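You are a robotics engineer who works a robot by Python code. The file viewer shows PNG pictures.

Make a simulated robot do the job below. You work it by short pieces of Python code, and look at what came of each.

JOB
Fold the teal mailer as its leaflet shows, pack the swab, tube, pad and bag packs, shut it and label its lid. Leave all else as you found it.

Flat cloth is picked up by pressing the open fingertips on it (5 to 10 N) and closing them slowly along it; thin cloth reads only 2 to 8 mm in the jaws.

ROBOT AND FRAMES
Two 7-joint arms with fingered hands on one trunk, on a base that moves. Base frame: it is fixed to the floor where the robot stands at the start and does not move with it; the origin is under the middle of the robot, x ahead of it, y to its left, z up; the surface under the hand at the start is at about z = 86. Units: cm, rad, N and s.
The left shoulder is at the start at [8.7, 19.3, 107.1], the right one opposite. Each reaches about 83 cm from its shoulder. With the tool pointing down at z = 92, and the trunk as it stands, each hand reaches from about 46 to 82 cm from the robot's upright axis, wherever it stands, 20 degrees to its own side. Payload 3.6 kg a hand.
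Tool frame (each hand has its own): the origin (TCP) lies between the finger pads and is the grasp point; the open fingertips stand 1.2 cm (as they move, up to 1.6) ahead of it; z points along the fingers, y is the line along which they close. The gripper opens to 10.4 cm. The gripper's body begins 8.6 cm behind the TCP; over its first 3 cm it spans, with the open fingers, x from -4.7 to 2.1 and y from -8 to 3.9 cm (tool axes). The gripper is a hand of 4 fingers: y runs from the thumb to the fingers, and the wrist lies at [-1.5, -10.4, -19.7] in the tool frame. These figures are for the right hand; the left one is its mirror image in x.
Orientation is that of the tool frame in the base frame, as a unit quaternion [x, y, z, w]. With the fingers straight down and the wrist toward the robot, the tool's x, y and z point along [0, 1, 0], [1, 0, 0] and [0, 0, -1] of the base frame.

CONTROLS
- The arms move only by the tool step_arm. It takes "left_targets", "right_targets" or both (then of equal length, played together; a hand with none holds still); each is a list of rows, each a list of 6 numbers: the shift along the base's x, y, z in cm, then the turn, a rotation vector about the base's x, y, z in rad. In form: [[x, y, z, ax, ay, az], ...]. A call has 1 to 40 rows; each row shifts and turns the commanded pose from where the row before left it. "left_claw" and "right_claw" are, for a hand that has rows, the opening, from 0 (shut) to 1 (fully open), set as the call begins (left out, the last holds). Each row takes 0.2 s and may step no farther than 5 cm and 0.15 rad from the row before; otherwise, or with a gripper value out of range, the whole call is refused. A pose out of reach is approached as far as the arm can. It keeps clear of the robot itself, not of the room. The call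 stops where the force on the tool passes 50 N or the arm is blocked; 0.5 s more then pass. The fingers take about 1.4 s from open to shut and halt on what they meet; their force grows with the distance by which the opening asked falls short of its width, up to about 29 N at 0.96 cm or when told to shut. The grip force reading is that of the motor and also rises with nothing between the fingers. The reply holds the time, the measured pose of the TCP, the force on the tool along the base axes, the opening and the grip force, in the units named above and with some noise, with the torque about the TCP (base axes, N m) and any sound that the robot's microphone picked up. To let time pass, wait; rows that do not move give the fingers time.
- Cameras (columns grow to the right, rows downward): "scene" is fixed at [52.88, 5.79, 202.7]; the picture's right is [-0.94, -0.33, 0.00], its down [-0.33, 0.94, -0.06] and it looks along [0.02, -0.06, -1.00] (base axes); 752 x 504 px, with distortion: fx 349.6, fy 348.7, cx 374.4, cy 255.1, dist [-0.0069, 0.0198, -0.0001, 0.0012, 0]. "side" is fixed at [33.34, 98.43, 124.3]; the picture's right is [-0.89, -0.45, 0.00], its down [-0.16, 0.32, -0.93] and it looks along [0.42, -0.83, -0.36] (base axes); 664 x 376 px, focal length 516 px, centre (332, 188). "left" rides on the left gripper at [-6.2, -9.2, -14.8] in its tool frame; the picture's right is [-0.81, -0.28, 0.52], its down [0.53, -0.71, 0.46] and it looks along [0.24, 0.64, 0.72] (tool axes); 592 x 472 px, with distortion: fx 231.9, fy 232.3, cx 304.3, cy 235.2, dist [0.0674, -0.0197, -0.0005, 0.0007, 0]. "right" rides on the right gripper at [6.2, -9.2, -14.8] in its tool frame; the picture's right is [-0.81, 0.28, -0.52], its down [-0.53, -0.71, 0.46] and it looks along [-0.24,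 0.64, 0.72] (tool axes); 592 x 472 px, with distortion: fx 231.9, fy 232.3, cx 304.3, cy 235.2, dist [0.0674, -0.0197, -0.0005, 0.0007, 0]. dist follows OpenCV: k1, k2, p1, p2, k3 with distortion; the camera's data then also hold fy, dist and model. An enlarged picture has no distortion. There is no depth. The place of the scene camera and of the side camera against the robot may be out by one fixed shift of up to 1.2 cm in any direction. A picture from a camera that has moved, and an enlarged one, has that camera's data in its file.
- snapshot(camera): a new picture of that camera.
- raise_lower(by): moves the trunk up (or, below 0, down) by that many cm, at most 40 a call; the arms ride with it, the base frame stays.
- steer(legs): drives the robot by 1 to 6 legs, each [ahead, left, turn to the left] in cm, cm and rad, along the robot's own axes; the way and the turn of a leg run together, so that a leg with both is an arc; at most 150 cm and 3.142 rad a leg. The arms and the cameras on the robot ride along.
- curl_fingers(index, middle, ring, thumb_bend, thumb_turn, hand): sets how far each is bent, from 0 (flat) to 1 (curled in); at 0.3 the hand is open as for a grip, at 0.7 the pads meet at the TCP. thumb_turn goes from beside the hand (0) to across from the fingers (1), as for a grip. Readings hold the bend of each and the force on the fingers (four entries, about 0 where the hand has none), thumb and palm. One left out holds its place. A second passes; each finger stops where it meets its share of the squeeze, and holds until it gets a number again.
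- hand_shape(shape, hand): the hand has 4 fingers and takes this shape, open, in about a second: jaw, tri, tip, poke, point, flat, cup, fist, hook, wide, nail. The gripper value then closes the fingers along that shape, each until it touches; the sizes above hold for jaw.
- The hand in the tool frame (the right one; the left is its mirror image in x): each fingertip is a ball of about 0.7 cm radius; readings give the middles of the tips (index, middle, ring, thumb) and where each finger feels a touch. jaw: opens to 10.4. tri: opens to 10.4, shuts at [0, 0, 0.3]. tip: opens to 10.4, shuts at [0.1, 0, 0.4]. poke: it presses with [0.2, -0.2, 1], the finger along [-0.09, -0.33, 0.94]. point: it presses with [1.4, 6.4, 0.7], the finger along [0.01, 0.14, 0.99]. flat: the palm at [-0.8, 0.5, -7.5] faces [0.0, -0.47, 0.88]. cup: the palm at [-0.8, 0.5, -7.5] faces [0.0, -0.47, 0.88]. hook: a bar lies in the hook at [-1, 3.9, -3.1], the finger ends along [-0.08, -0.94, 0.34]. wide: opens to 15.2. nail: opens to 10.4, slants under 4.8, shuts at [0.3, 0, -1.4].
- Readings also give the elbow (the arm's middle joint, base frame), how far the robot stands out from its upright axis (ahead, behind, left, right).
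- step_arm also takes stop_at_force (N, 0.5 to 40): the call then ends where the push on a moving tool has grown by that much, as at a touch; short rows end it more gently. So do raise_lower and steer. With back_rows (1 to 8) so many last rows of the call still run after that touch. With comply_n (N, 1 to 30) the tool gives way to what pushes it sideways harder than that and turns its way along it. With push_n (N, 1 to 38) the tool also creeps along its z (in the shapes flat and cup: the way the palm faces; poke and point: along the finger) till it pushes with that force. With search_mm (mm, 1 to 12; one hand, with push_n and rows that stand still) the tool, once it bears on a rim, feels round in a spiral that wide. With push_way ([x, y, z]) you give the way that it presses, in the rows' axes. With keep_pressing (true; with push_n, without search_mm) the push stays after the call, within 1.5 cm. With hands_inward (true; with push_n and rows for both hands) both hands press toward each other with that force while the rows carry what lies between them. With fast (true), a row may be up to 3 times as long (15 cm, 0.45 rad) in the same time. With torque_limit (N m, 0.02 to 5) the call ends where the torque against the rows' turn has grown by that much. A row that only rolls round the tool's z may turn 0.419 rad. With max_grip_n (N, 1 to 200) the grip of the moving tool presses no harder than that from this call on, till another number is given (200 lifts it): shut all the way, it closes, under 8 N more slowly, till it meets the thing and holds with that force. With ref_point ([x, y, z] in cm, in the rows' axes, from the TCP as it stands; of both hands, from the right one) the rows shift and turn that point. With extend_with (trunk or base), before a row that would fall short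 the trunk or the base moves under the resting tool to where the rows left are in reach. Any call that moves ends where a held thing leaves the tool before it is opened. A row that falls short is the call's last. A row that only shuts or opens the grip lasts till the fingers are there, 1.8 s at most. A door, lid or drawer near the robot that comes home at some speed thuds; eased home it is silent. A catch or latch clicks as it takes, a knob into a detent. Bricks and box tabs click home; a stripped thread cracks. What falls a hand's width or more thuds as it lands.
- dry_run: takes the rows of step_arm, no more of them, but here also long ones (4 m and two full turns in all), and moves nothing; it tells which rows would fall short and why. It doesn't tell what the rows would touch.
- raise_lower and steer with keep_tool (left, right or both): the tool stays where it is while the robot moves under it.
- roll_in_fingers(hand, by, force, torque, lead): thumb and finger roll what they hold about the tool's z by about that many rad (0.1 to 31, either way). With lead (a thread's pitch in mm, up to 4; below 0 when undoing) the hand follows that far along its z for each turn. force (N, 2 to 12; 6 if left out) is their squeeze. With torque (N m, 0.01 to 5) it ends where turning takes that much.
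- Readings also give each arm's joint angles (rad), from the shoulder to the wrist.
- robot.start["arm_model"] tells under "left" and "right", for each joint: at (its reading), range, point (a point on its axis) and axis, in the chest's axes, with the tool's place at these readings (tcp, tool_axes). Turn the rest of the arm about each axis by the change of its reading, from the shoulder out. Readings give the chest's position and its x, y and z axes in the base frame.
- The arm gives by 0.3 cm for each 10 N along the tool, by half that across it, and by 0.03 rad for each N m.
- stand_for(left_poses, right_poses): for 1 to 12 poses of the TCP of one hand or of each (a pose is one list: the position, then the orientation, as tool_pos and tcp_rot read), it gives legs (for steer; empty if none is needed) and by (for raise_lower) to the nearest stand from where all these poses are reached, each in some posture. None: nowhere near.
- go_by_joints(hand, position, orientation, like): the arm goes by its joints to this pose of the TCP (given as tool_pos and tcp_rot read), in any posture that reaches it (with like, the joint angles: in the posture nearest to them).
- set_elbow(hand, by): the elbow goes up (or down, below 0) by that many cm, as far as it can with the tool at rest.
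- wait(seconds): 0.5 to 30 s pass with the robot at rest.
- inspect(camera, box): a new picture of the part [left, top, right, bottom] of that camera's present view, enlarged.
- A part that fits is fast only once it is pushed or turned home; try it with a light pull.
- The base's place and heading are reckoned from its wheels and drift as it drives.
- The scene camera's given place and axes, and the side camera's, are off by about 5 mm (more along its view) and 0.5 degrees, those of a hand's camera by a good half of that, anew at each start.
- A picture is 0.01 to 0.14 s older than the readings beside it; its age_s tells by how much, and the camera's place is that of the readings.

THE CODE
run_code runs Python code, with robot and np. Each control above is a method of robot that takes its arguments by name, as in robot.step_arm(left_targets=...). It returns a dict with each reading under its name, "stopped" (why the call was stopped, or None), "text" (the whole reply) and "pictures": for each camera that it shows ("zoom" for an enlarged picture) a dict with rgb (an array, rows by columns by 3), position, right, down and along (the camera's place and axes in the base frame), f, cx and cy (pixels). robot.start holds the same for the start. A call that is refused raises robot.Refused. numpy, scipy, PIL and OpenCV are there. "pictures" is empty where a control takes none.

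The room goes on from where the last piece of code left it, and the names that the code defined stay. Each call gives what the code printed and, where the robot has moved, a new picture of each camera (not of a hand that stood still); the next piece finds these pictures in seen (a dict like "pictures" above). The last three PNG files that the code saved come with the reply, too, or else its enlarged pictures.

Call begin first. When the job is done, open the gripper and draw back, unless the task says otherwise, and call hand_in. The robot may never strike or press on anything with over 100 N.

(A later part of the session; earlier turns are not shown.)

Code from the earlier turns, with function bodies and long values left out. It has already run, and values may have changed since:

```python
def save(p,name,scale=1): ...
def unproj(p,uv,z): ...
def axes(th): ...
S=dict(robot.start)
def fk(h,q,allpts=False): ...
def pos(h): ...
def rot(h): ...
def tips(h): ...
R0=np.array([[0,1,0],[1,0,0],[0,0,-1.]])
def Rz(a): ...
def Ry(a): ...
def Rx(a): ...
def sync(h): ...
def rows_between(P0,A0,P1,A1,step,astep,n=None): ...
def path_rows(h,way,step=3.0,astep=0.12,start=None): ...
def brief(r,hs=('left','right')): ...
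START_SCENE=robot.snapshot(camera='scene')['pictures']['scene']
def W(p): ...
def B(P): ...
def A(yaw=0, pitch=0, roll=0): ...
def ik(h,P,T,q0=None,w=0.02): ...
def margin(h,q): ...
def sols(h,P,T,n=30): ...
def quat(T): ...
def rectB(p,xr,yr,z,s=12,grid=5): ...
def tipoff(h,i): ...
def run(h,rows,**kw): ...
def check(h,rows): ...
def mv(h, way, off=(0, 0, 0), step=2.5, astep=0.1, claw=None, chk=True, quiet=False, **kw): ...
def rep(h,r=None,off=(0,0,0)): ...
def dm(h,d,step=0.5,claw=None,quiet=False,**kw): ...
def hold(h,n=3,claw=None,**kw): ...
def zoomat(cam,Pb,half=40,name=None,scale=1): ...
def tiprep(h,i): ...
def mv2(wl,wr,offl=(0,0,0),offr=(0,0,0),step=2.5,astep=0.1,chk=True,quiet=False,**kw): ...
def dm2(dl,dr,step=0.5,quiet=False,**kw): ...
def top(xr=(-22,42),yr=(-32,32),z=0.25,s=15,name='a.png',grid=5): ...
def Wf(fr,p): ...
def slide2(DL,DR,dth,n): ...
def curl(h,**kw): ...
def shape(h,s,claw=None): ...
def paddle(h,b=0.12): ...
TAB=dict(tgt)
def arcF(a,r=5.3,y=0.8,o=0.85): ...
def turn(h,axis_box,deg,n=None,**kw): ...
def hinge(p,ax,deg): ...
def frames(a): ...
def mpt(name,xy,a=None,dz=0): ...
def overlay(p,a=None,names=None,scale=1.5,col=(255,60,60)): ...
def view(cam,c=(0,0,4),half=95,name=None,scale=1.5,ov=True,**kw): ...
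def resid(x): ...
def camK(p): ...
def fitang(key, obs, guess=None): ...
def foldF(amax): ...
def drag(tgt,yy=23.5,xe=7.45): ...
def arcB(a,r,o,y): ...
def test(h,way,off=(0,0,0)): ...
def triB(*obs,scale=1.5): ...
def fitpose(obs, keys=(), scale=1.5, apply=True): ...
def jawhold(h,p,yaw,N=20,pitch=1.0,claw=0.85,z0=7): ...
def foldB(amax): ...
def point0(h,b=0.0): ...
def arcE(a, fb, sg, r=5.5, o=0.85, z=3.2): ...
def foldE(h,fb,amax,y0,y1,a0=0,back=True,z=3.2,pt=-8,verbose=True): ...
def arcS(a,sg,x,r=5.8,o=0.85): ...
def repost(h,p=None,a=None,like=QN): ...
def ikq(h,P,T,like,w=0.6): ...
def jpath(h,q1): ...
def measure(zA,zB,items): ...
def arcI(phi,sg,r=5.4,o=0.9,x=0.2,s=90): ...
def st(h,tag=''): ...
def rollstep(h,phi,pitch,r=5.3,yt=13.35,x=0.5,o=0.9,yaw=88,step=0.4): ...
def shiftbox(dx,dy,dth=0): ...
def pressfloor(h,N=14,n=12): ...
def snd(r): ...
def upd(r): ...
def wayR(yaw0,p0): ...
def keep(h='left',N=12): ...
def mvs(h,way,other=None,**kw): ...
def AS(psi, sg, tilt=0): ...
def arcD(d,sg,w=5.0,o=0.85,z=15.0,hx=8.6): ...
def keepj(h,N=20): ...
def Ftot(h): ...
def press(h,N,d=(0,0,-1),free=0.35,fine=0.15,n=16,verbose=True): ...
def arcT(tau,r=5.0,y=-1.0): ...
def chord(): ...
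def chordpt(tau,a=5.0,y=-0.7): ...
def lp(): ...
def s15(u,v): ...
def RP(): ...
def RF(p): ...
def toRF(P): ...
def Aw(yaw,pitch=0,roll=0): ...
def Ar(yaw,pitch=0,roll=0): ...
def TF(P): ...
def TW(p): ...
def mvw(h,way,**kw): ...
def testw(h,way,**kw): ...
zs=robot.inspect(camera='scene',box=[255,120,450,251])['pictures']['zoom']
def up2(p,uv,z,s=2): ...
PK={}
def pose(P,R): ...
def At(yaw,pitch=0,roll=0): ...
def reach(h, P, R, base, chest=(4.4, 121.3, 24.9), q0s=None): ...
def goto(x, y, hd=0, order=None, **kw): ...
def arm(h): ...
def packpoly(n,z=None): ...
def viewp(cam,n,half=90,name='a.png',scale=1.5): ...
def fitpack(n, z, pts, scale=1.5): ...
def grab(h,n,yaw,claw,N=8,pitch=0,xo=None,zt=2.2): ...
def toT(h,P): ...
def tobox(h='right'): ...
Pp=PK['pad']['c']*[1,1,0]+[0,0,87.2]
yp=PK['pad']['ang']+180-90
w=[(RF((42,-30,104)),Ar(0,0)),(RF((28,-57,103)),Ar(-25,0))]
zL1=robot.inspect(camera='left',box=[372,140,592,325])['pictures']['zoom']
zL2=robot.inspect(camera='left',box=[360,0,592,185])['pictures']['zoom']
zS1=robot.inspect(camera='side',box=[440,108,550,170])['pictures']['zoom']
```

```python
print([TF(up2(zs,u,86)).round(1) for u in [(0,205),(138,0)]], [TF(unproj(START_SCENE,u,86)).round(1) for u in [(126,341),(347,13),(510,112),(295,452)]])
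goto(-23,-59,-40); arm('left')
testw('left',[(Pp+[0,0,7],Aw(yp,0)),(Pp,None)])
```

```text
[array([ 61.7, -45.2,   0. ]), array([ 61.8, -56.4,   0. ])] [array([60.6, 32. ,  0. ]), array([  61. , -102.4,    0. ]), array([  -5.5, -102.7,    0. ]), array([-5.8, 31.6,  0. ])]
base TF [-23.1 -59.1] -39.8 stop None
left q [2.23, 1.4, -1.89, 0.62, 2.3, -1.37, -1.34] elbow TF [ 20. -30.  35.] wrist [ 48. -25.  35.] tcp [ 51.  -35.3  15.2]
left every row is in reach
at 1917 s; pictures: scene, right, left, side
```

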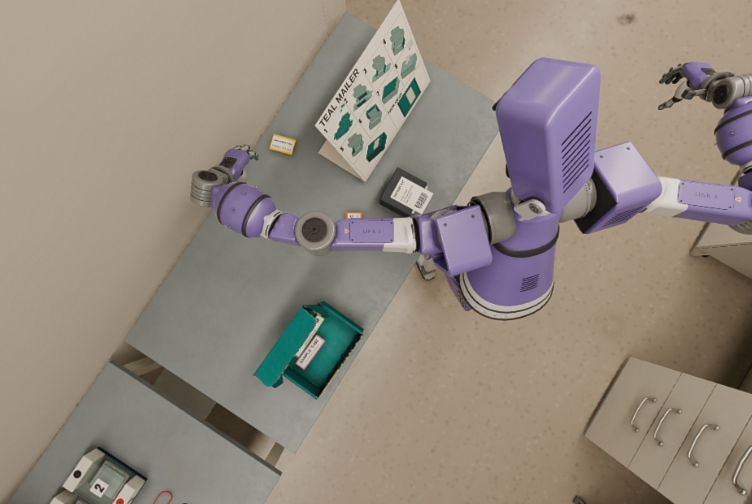

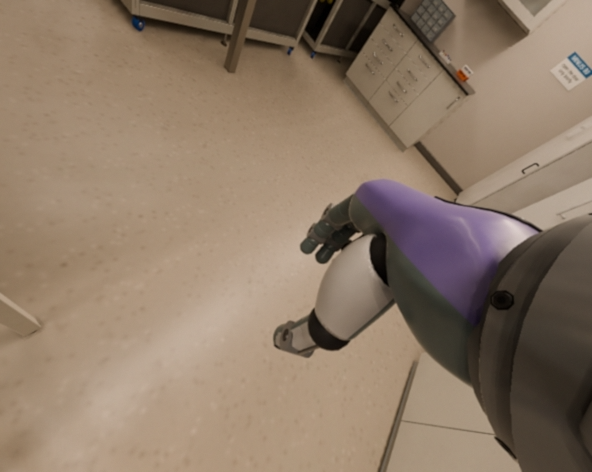

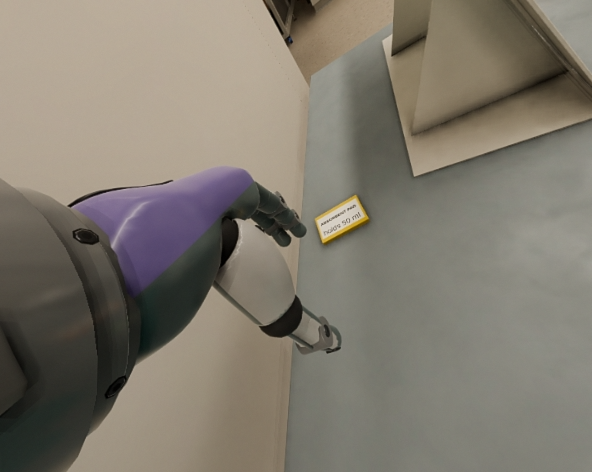

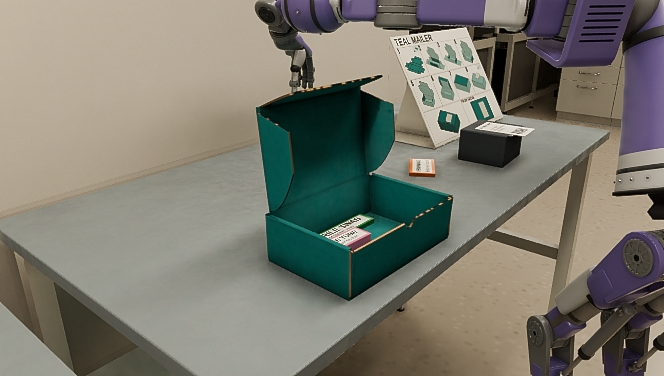

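```python
zp0=viewp('left','pad',50,'b.png')
mvw('left',[(Pp+[-0.3,0,6.5],Aw(yp,0))],step=1.2); arm('left')
zp=viewp('left','pad',90)
```

```text
corners [[568.0, 189.0], [661.0, 356.0], [334.0, 534.0], [274.0, 361.0]]
  left pt [ 50.46 -48.72   7.62] F [ 0.1  0.2 -0.3] ff [0.0, 0.0, 0.0, 0.0, 0.0, 0.1] w 8.09 
left q [1.96, 1.16, -1.83, 0.71, 2.41, -1.08, -1.24] elbow TF [ 23. -37.  33.] wrist [ 51. -41.  28.] tcp [ 53.1 -51.1   7.6]
corners [[543.0, 200.0], [649.0, 395.0], [353.0, 544.0], [295.0, 344.0]]
at 1920 s; pictures: scene, left, side, b.png, a.png
```

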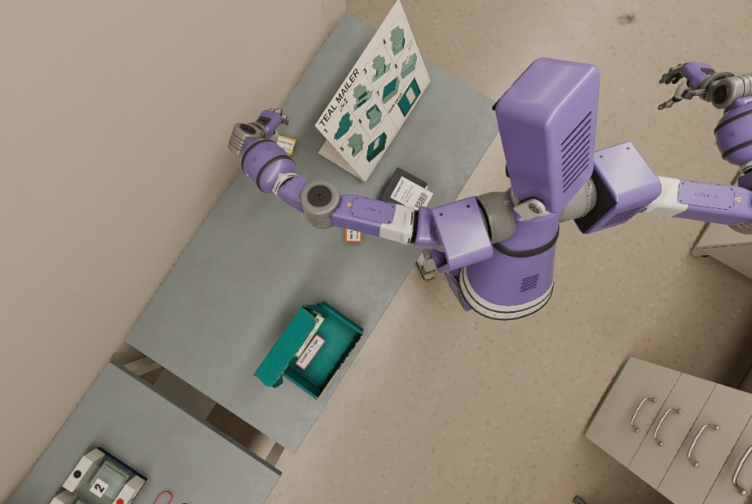

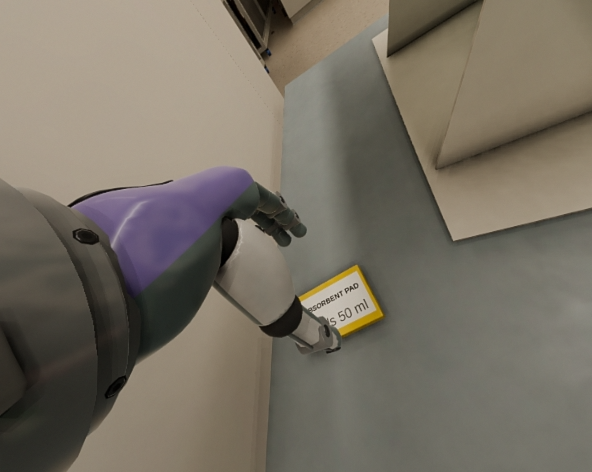

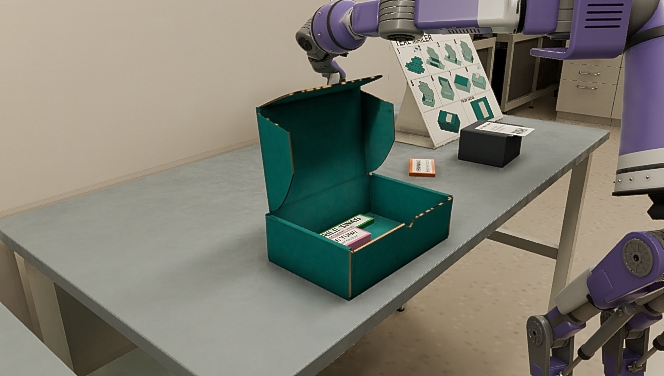

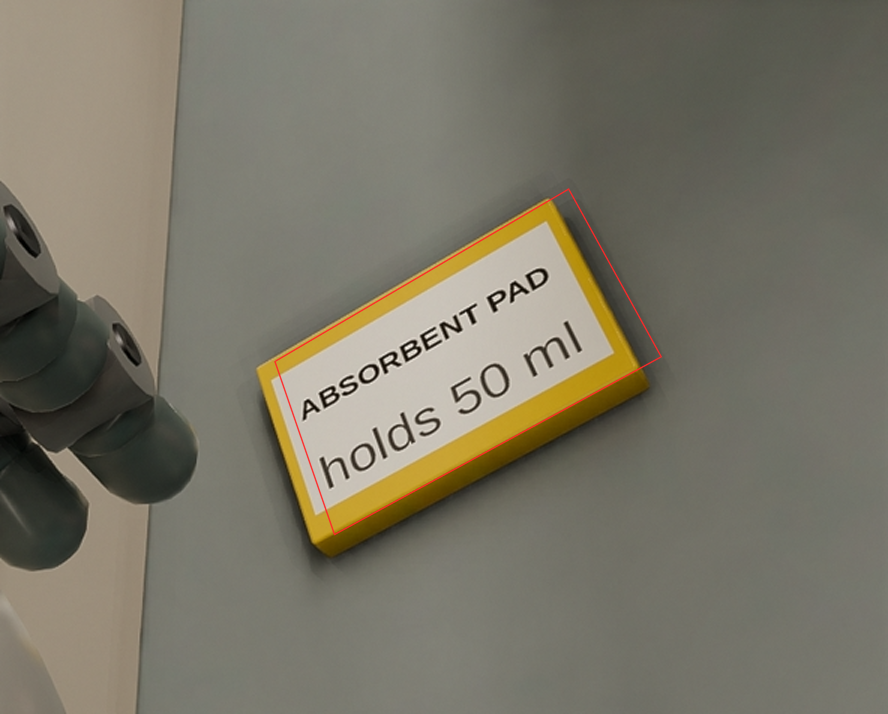

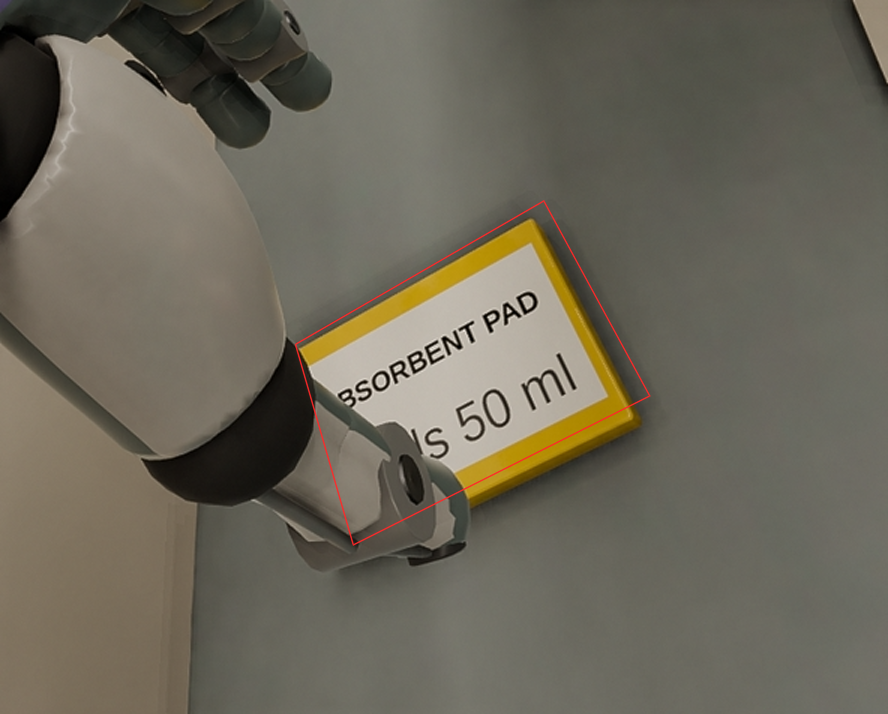

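```python
fitpack('pad',zp,{0:(530,220),1:(631,410)})
fitpack('pad',zp0,{0:(549,200),1:(639,368),2:(311,543),3:(257,370)})
def grab(h,n,yaw,claw,N=10,xo=None):
    k=PK[n]; R=Aw(yaw,0); xo=(-0.3 if h=='right' else 0.3) if xo is None else xo
    c=np.array([k['c'][0],k['c'][1],86.0])
    mvw(h,[(c+[0,0,4],R),(c+[0,0,1.9],None)],off=(xo,-0.1,0),step=0.6,claw=claw)
    for i in range(8):
        dm(h,(0,0,-0.15),step=0.2,quiet=True); hold(h,2)
        if sum(S[h+'_finger forces'])>0.8: break
    rep(h); print('tips z',(tips(h)[:,2]-86).round(2))
grab('left','pad',yp,0.78)
zp=viewp('left','pad',110,'b.png')
r=hold('left',8,claw=0.0,max_grip_n=10); rep('left',r); print(np.round(S['left_fingertips'],1).tolist())
r=dm('left',(0,0,3),step=0.6); r=dm('left',(-4,3,6),step=1.2)
zp=view('left',B(pos('left')),130,'a.png',ov=False)
```

```text
shift [0.5  0.24 0.4 ] res [-2. -4.  1.  3.]
shift [ 0.   -0.23 -0.8 ] res [-0. -0. -1.  1.  2.  0. -0. -1.]
  left pt [ 51.47 -48.47   1.97] F [-0.6  0.4  0.3] ff [0.0, 0.1, 0.1, 0.0, 0.0, 0.0] w 8.09 
  left pt [ 51.29 -48.57   1.16] F [ 0.1 -0.2  1.9] ff [0.0, 2.3, 0.1, 0.1, 0.0, 0.0] w 8.07 
tips z [0.84 0.72 1.19 0.82]
corners [[546.0, 194.0], [639.0, 383.0], [336.0, 548.0], [303.0, 349.0]]
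  left pt [ 51.14 -48.56   1.13] F [-1.1  0.7  3.6] ff [6.6, 2.4, 1.2, 0.0, 10.2, 0.0] w 4.94 
[[-0.7, 3.1, 0.4], [1.0, 3.1, 0.3], [2.8, 3.0, 0.0], [0.0, -3.4, 0.3]]
  left pt [ 51.23 -48.66   3.95] F [-0.1 -0.1 -0.1] ff [5.9, 2.5, 1.3, 0.0, 9.6, 0.0] w 4.88 
  left pt [ 47.26 -45.65  10.23] F [ 0.5  0.2 -0.8] ff [5.8, 2.8, 0.8, 0.0, 9.1, 0.0] w 4.83
at 1935 s; pictures: scene, left, side, b.png, a.png
```

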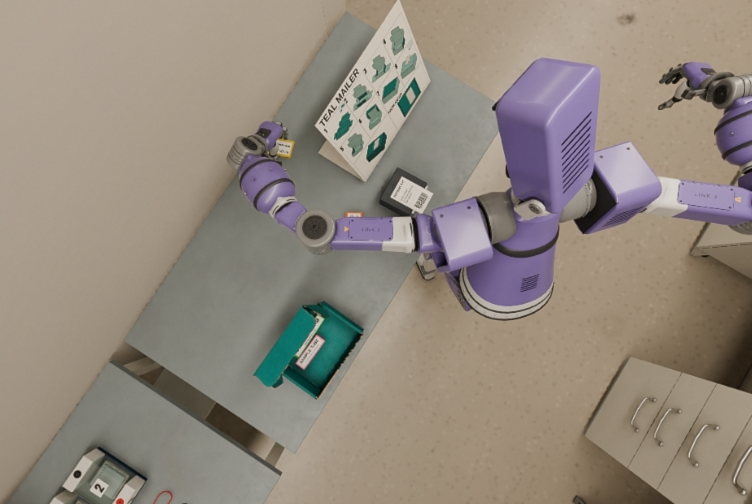

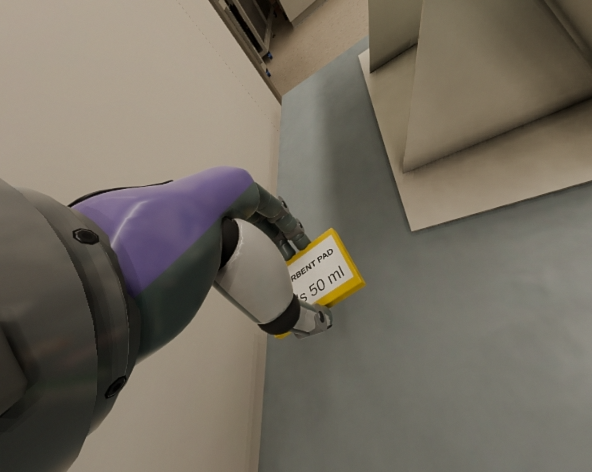

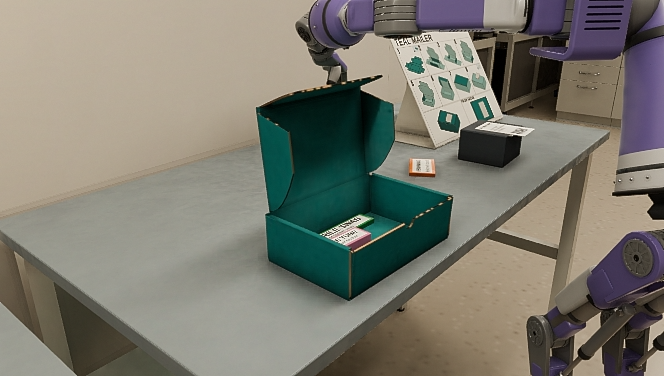

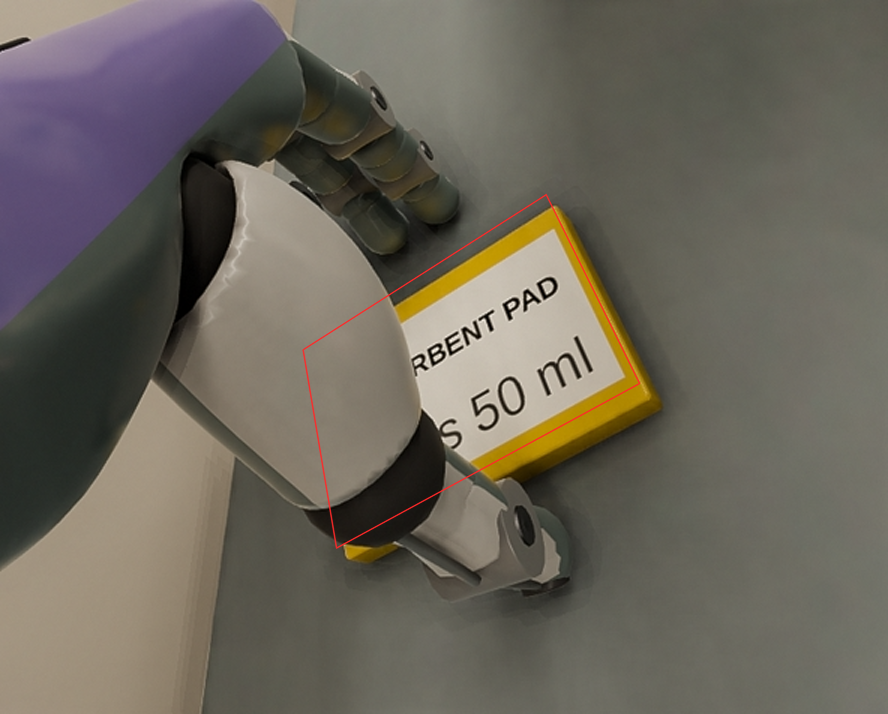

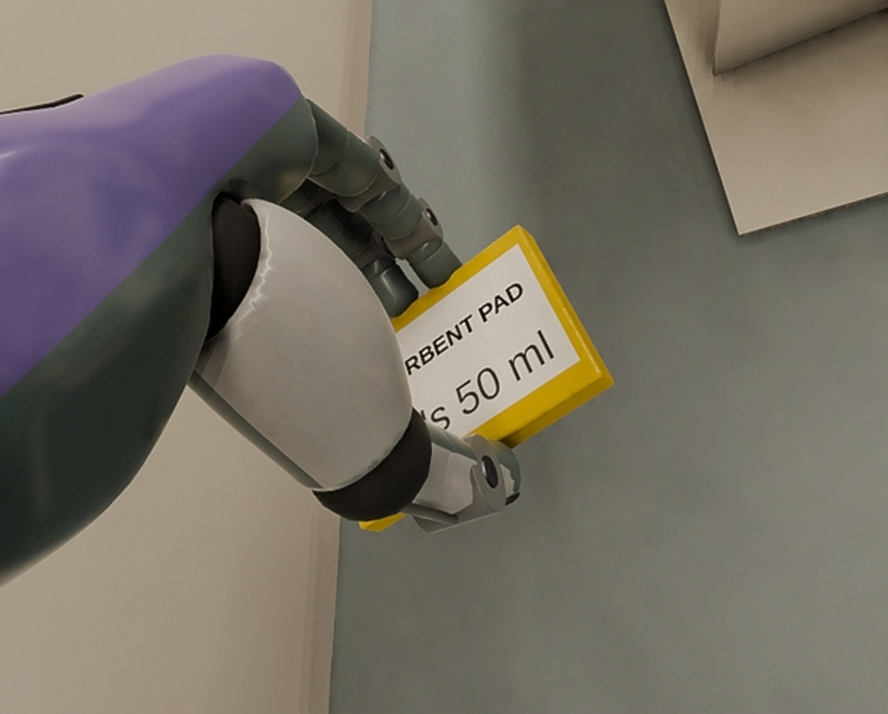

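```python
print([toT('left',up2(zp,u,pos('left')[2]+0.05,1.5)).round(2) for u in [(519,226),(602,376),(360,523)]])
mvw('left',[(TW((47,-37,15)),At(-62,0))],step=1.5,astep=0.08); arm('left')
goto(-36,-64,-40)
mvw('left',[(TW((24,-39,16)),At(-35,0))],step=1.5,astep=0.08); arm('left')
goto(-48,-68,-40); arm('left')
mvw('left',[(TW((4,-44,16)),At(-40,0))],step=1.5,astep=0.08); arm('left')
goto(-48,-68,0); arm('left')
goto(-48,-20,0); arm('left')
test('left',[((-14,4,16),A(0,0)),((-4,-3,12),None),((-1.5,-5.8,1.6),None)])
```

```text
[array([-3.62,  2.66, -0.08]), array([-3.77, -2.62, -0.09]), array([ 3.76, -2.89, -0.02])]
  left pt [ 43.8  -34.75  14.99] F [-0.2  0.   0. ] ff [5.8, 3.0, 0.9, 0.0, 9.2, 0.0] w 4.81 
left q [2.06, 1.65, -1.6, 1.13, 2.09, -1.2, -1.0] elbow TF [ 15. -24.  34.] wrist [ 43. -27.  35.] tcp [ 47.  -36.9  15. ]
base TF [-35.9 -63.4] -39.9 stop None
  left pt [ 20.79 -37.87  15.87] F [0.3 0.8 0.2] ff [6.2, 2.7, 0.7, 0.1, 9.3, 0.0] w 4.71 
left q [1.96, 2.12, -1.51, 1.85, 1.73, -0.95, -0.23] elbow TF [-11. -23.  35.] wrist [ 16. -32.  36.] tcp [ 23.9 -39.2  15.9]
base TF [-47.9 -68.2] -40.2 stop None
left q [1.96, 2.12, -1.51, 1.85, 1.73, -0.95, -0.22] elbow TF [-23. -27.  35.] wrist [  4. -37.  36.] tcp [ 12.  -43.8  15.7]
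  left pt [  0.99 -43.41  16.22] F [0.3 0.3 0.2] ff [6.3, 2.7, 0.8, 0.0, 9.5, 0.0] w 4.71 
left q [1.97, 2.35, -1.5, 2.1, 1.79, -0.96, -0.3] elbow TF [-30. -26.  35.] wrist [ -3. -36.  36.] tcp [  3.9 -44.   16.2]
base TF [-47.3 -68.1] -0.1 stop None
left q [1.97, 2.35, -1.51, 2.1, 1.79, -0.96, -0.3] elbow TF [-61. -24.  35.] wrist [-34. -15.  36.] tcp [-23.8 -16.3  16.2]
base TF [-48.9 -20.7] -0.0 stop None
left q [1.97, 2.35, -1.5, 2.1, 1.79, -0.97, -0.3] elbow TF [-63.  23.  35.] wrist [-35.  33.  36.] tcp [-24.8  31.4  16.1]
left left hand would fall short: row 6, 7, 8 (row 6: joint 4 at its end (1 is at the shoulder); short by 3.9 cm and 0.0 rad; another posture of the arm reaches the last pose; with extend_with the robot looks for a place from which the rows are in reach)
at 1952 s; pictures: scene, right, left, side
```

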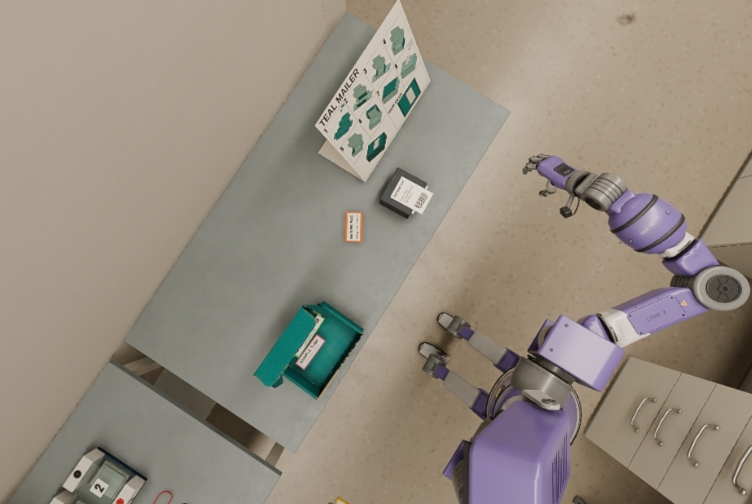

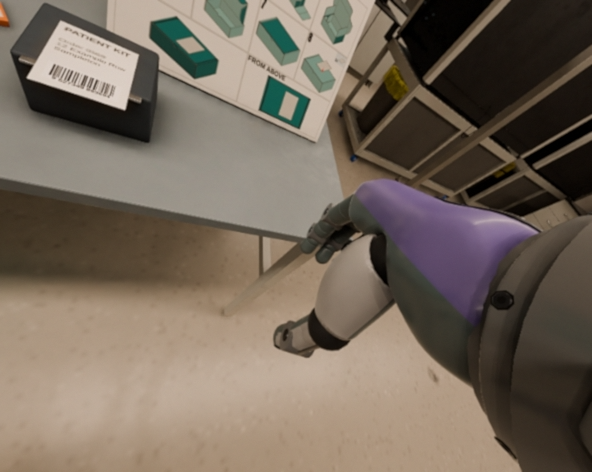

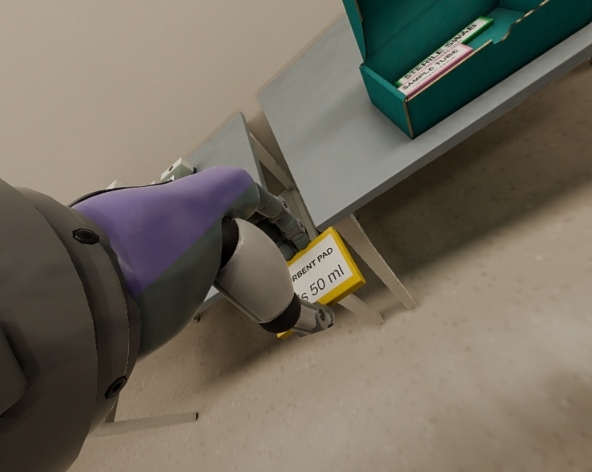

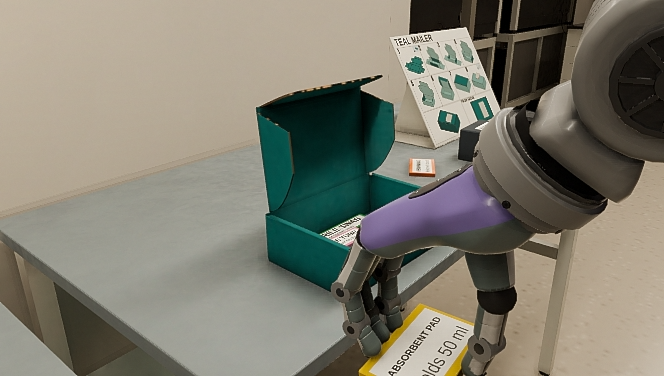

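```python
w=[((-8,26,15),A(0,0)),((-6,8,13.5),None),((-4,-3,12),None)]
test('left',w+[((-1.5,-5.8,1.6),None)])
mv('left',w,step=1.8); arm('left')
z4=view('left',(1,-2,4),170,'a.png')
```

```text
left every row is in reach
  left pt [-3.91 -3.09 12.13] F [ 0.1 -0.2 -0.2] ff [6.4, 2.9, 0.0, 0.1, 9.2, 0.0] w 4.68 
left q [1.83, 1.01, -1.46, 2.19, 0.88, -1.34, 1.2] elbow TF [-24.  24.  31.] wrist [-10.  -2.  32.] tcp [ 0.4 -3.5 12.1]
at 1959 s; pictures: scene, left, side, a.png
```

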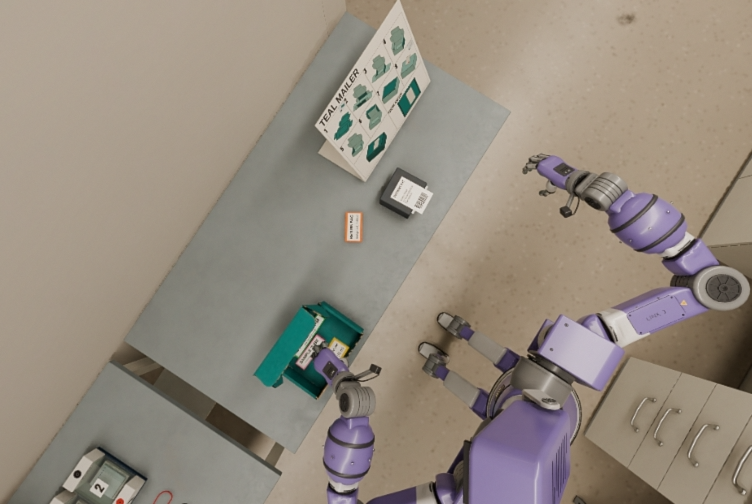

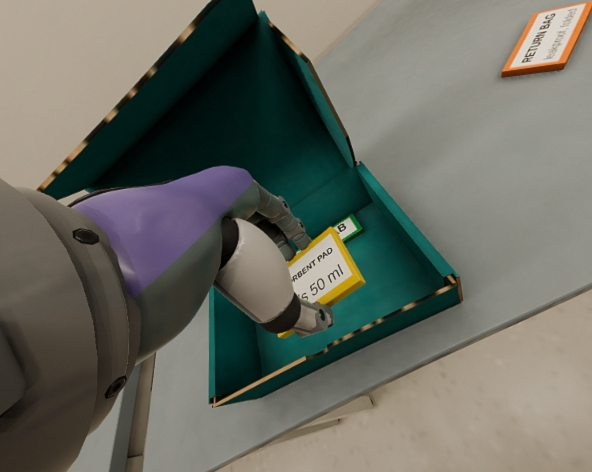

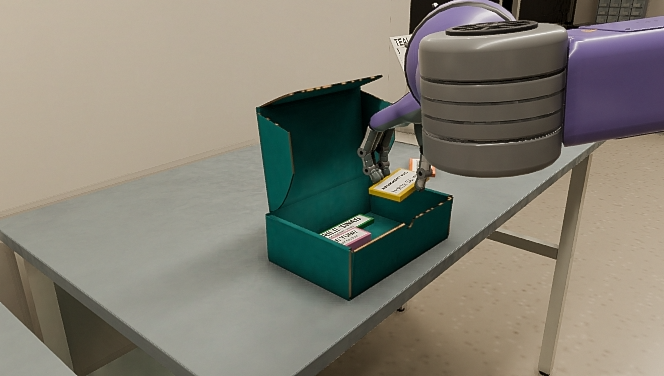

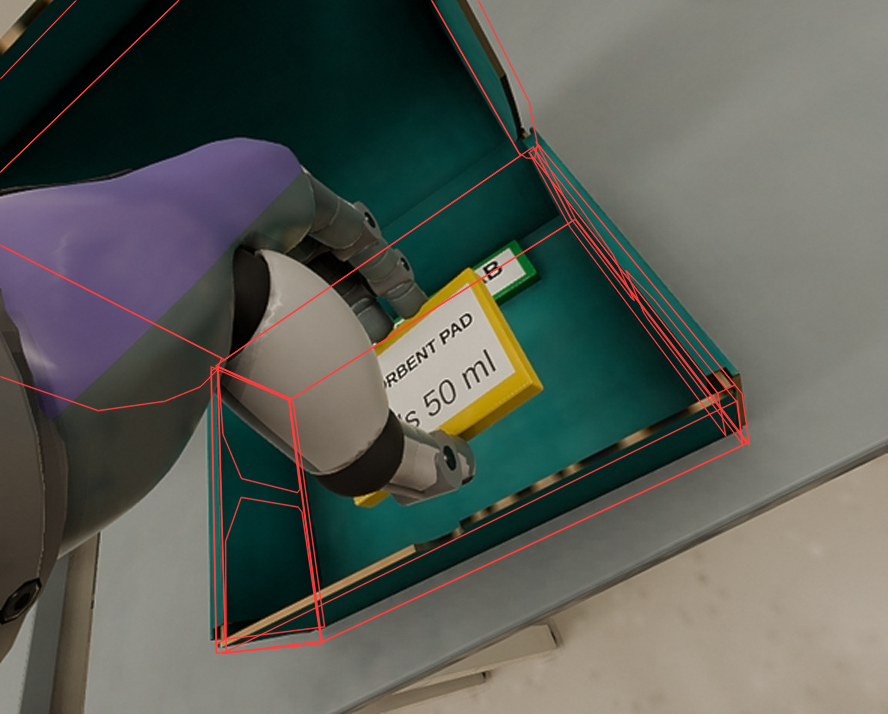

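```python
fitpose([(z4,'F',(-15.12,12),(220,643)),(z4,'F',(-15.12,-12),(735,385)),(z4,'sR',(-7.95,-19.6),(741,374)),(z4,'sR',(7.95,-19.6),(535,127)),(z4,'floor',(7.75,-11.5),(562,216)),(z4,'F',(-7.87,-12),(745,428)),(z4,'sL',(-7.95,19.6),(211,630))],keys=('F',))
print([B(up2(z4,u,87.4,1.5)).round(2) for u in [(514,239),(536,273)]])
oS=(0.1,-0.1,0)
w=[((-2.0,-6.1,10),A(0,-12)),((-1.8,-6.2,6),None),((-2.0,-6.2,3.4),None)]
test('left',w,oS)
mv('left',w,off=oS,step=0.7); print(B(tips('left')).round(1))
z4=view('left',(0,-5,3),170,'a.png',ov=False); z=view('scene',(0,0,6),55,'b.png',ov=False)
```

```text
shift [ 0.65 -0.3  -0.14] {'F': np.float64(86.7)} res [ 6. -4.  2.  2. -4. -0.  1.  5.  4.  1. -7.  1.  9.  3.]
in table frame [ 5.08 -0.92  0.  ] -2.19
[array([ 7.5 , -8.04,  1.4 ]), array([ 4.31, -8.09,  1.4 ])]
left every row is in reach
  left pt [-2.11 -6.2   3.18] F [-1.   0.3 -1. ] ff [6.5, 2.8, 0.0, 0.0, 9.3, 0.1] w 4.68 
[[ 1.  -7.   2.1]
 [ 0.9 -5.2  2.1]
 [ 0.4 -3.7  2.6]
 [-5.3 -6.3  3.6]]
at 1962 s; pictures: scene, left, side, a.png, b.png
```

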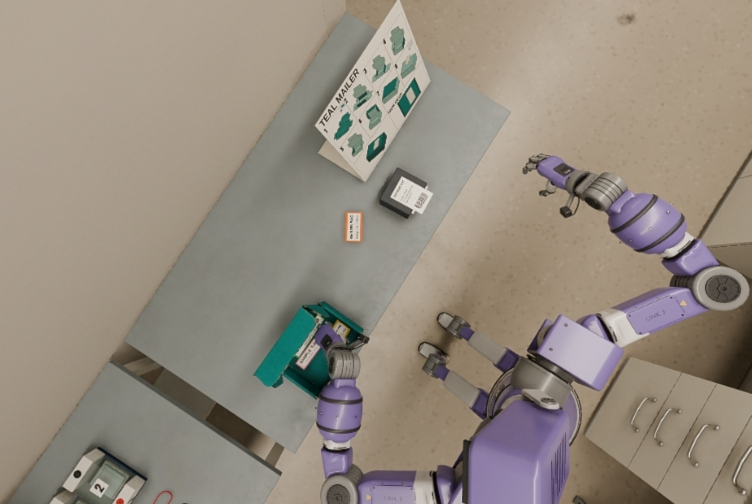

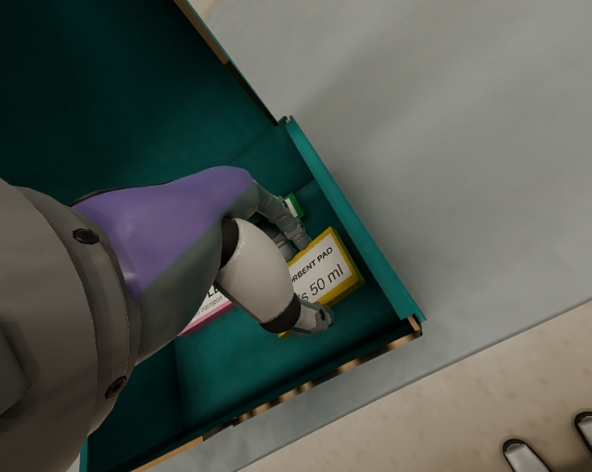

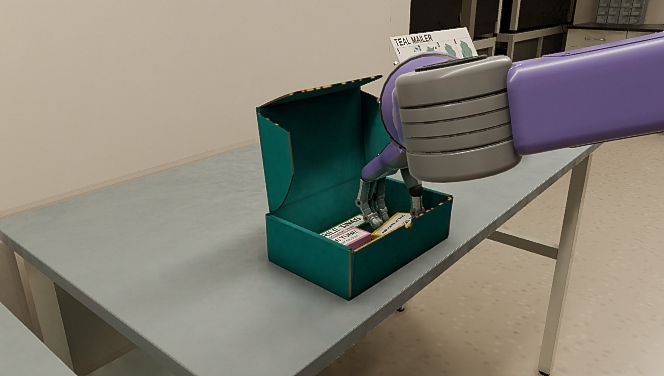

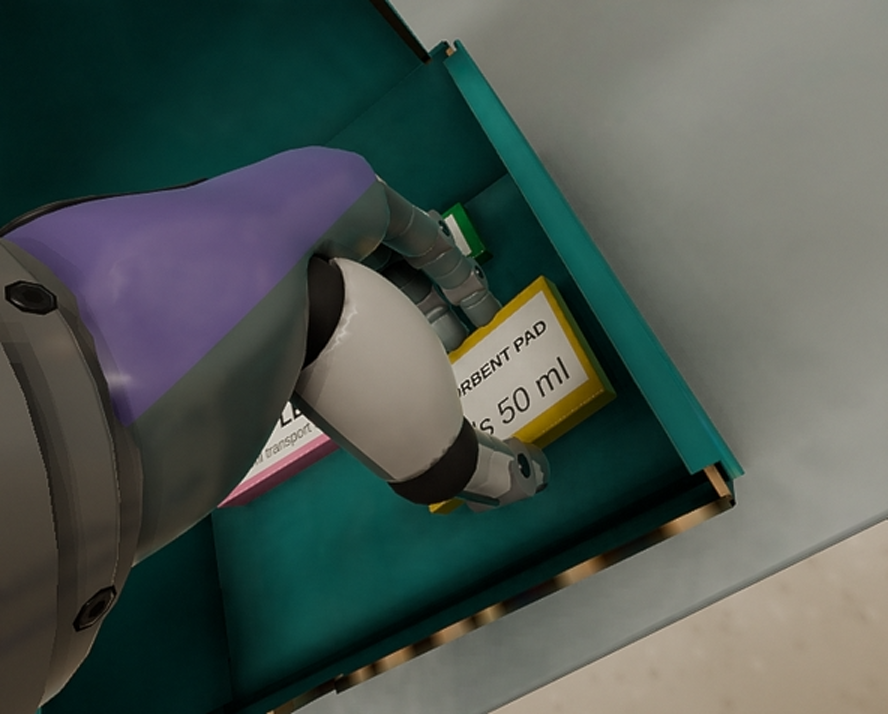

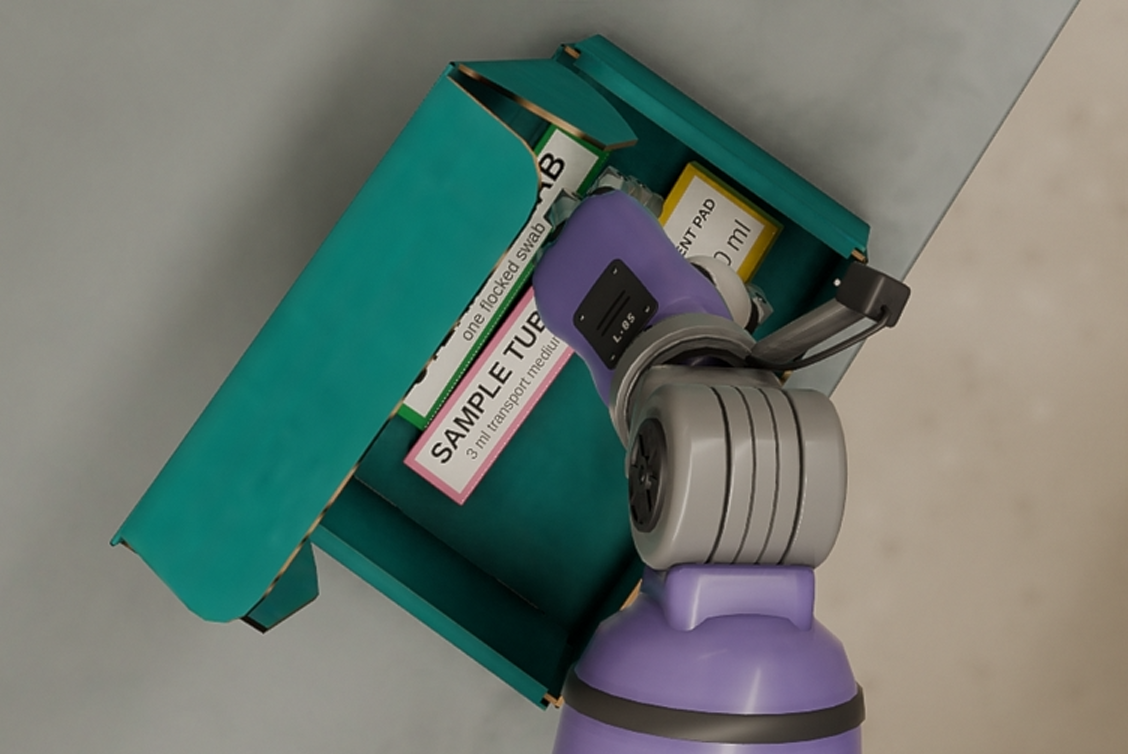

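```python
dm('left',(-0.15,0,0),quiet=True)
for i in range(8):
    r=dm('left',(0,0,-0.2),step=0.2,quiet=True); hold('left',2); rep('left')
    if S['left_wrist_force'][2]>1.3 or B(tips('left'))[:2,2].min()<1.1: break
r=hold('left',6,claw=0.58); rep('left',r)
dm('left',(0.4,0,2.6),step=0.5)
mv('left',[((-1.8,-5.5,9),None),((-4,-3,12),A(0,0))],step=0.8)
z4=view('left',(0,-2,3),170,'a.png',ov=False); z=view('scene',(0,0,6),55,'b.png',ov=False)
```

```text
left pt [-2.12 -6.37  2.95] F [-0.4 -0.1 -0.6] ff [6.5, 2.9, 0.0, 0.0, 9.3, 0.0] w 4.68 
  left pt [-2.07 -6.26  2.88] F [-0.9  0.1 -0.5] ff [6.0, 3.2, 0.1, 0.0, 9.4, 0.0] w 4.67 
  left pt [-2.16 -6.32  2.65] F [-0.8 -0.5  0.1] ff [5.9, 3.0, 1.4, 0.0, 9.2, 0.0] w 4.72 
  left pt [-2.05 -6.45  2.44] F [-0.2 -1.2  2.1] ff [5.8, 2.7, 3.8, 0.0, 9.5, 0.1] w 4.68 
  left pt [-2.03 -6.3   2.32] F [-0.7  0.4  0. ] ff [0.1, 0.0, 0.0, 0.0, 0.0, 0.0] w 6.2 
  left pt [-1.62 -6.38  5.15] F [ 0.3  0.3 -0.1] ff [0.0, 0.0, 0.1, 0.2, 0.1, 0.1] w 6.2 
  left pt [-4.17 -2.83 11.82] F [-0.2  0.3  0.3] ff [0.0, 0.0, 0.0, 0.0, 0.0, 0.0] w 6.2
at 1974 s; pictures: scene, left, side, a.png, b.png
```

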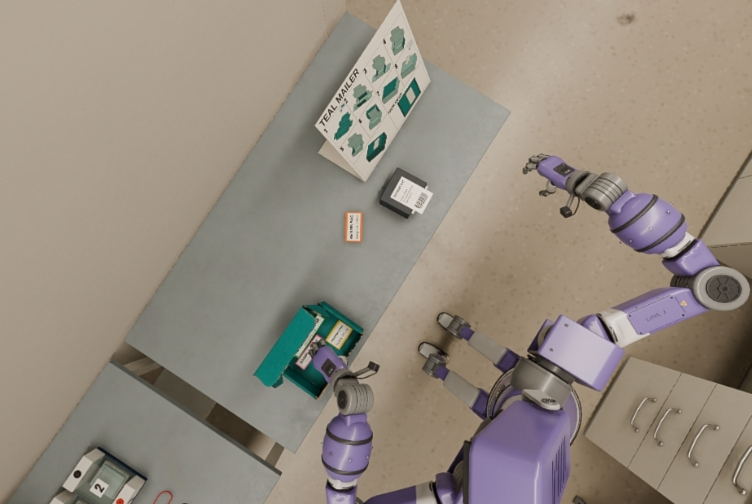

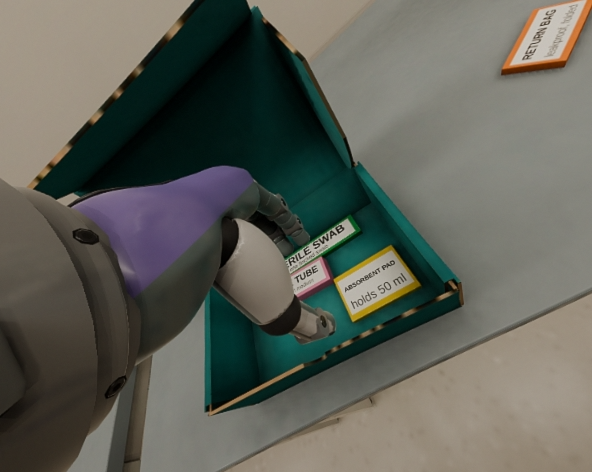

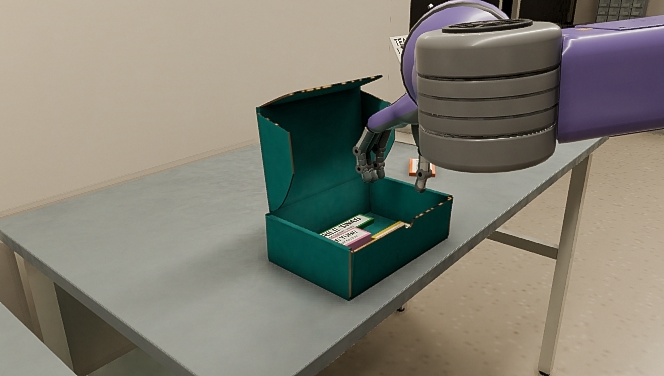

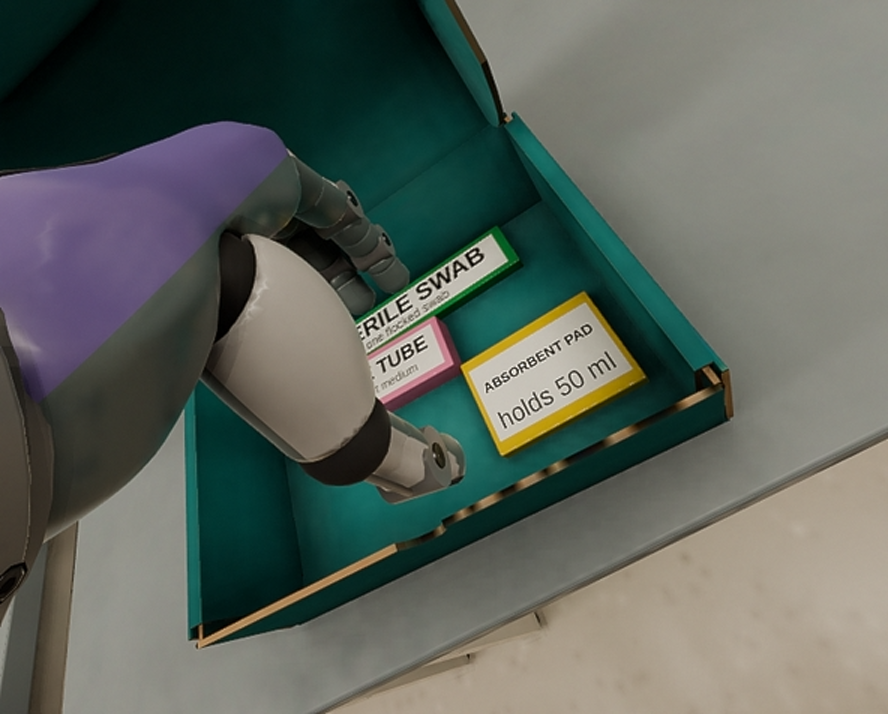

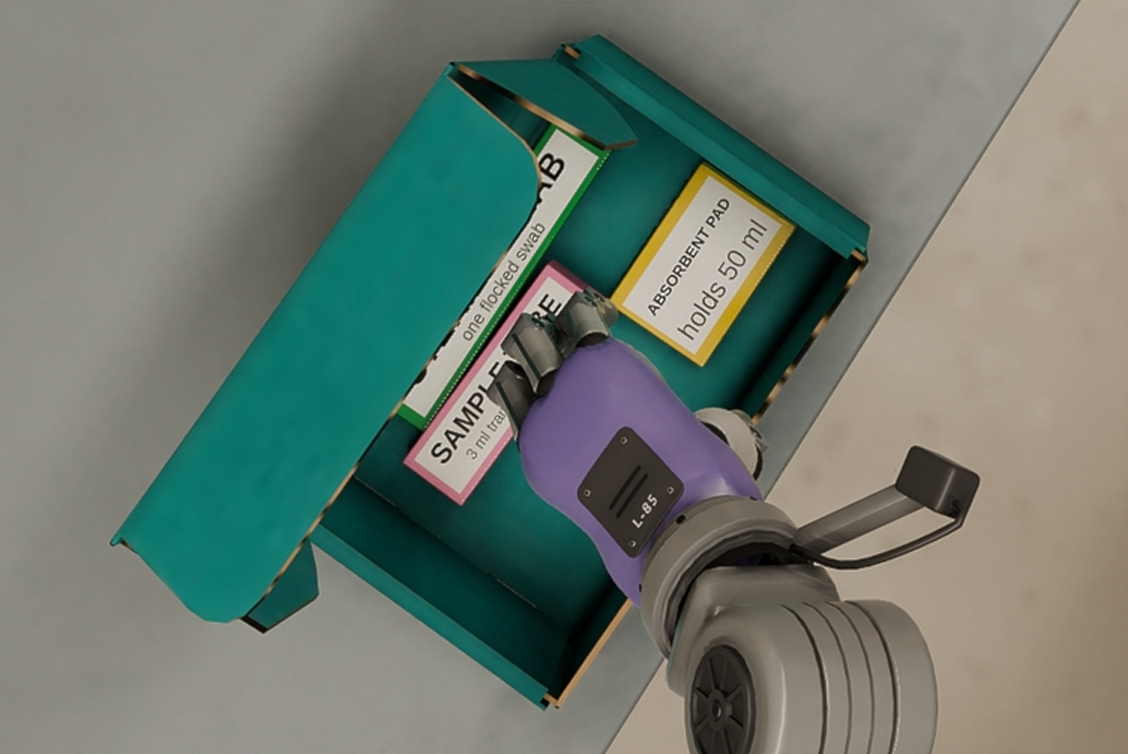

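```python
PADC=[B(up2(z4,u,87.45,1.5)).round(2) for u in [(584,291),(644,374),(502,452),(461,365)]]; print(PADC,[B(up2(z4,u,88.35,1.5)).round(2) for u in [(436,316),(454,361)]])
mv('left',[((-6,6,14),None),((-10,26,16),A(-10,0))],step=1.8,max_grip_n=200)
yb=PK['bag']['ang']-90; Pb=PK['bag']['c']*[1,1,0]+[0,0,86]
w=[(TW((-3,-52,19)),At(15,0)),(Pb+[0,0,12],Aw(yb,0))]
testw('right',w+[(Pb+[0,0,1.1],None)])
mvw('right',w,step=2,claw=0.8); arm('right')
zp=viewp('right','bag',110)
```

```text
[array([ 0.62, -9.97,  1.45]), array([ -4.69, -10.08,   1.45]), array([-4.89, -2.27,  1.45]), array([ 0.47, -2.06,  1.45])] [array([ 3.65, -2.07,  2.35]), array([ 0.42, -2.04,  2.35])]
  left pt [-9.93 25.9  16.12] F [-0.9  0.5 -0.2] ff [0.0, 0.1, 0.1, 0.1, 0.0, 0.0] w 6.2 
right every row is in reach
  right pt [ 14.21 -38.64  12.07] F [ 0.7  0.2 -0.2] ff [0.0, 0.1, 0.0, 0.0, 0.1, 0.0] w 8.47 
right q [1.74, 0.67, -1.16, 1.2, 1.35, -1.07, -0.1] elbow TF [-17. -57.  29.] wrist [  9. -47.  32.] tcp [ 17.8 -40.1  12.1]
corners [[260.0, 376.0], [350.0, 228.0], [582.0, 358.0], [533.0, 510.0]]
at 1984 s; pictures: scene, right, left, side, a.png
```

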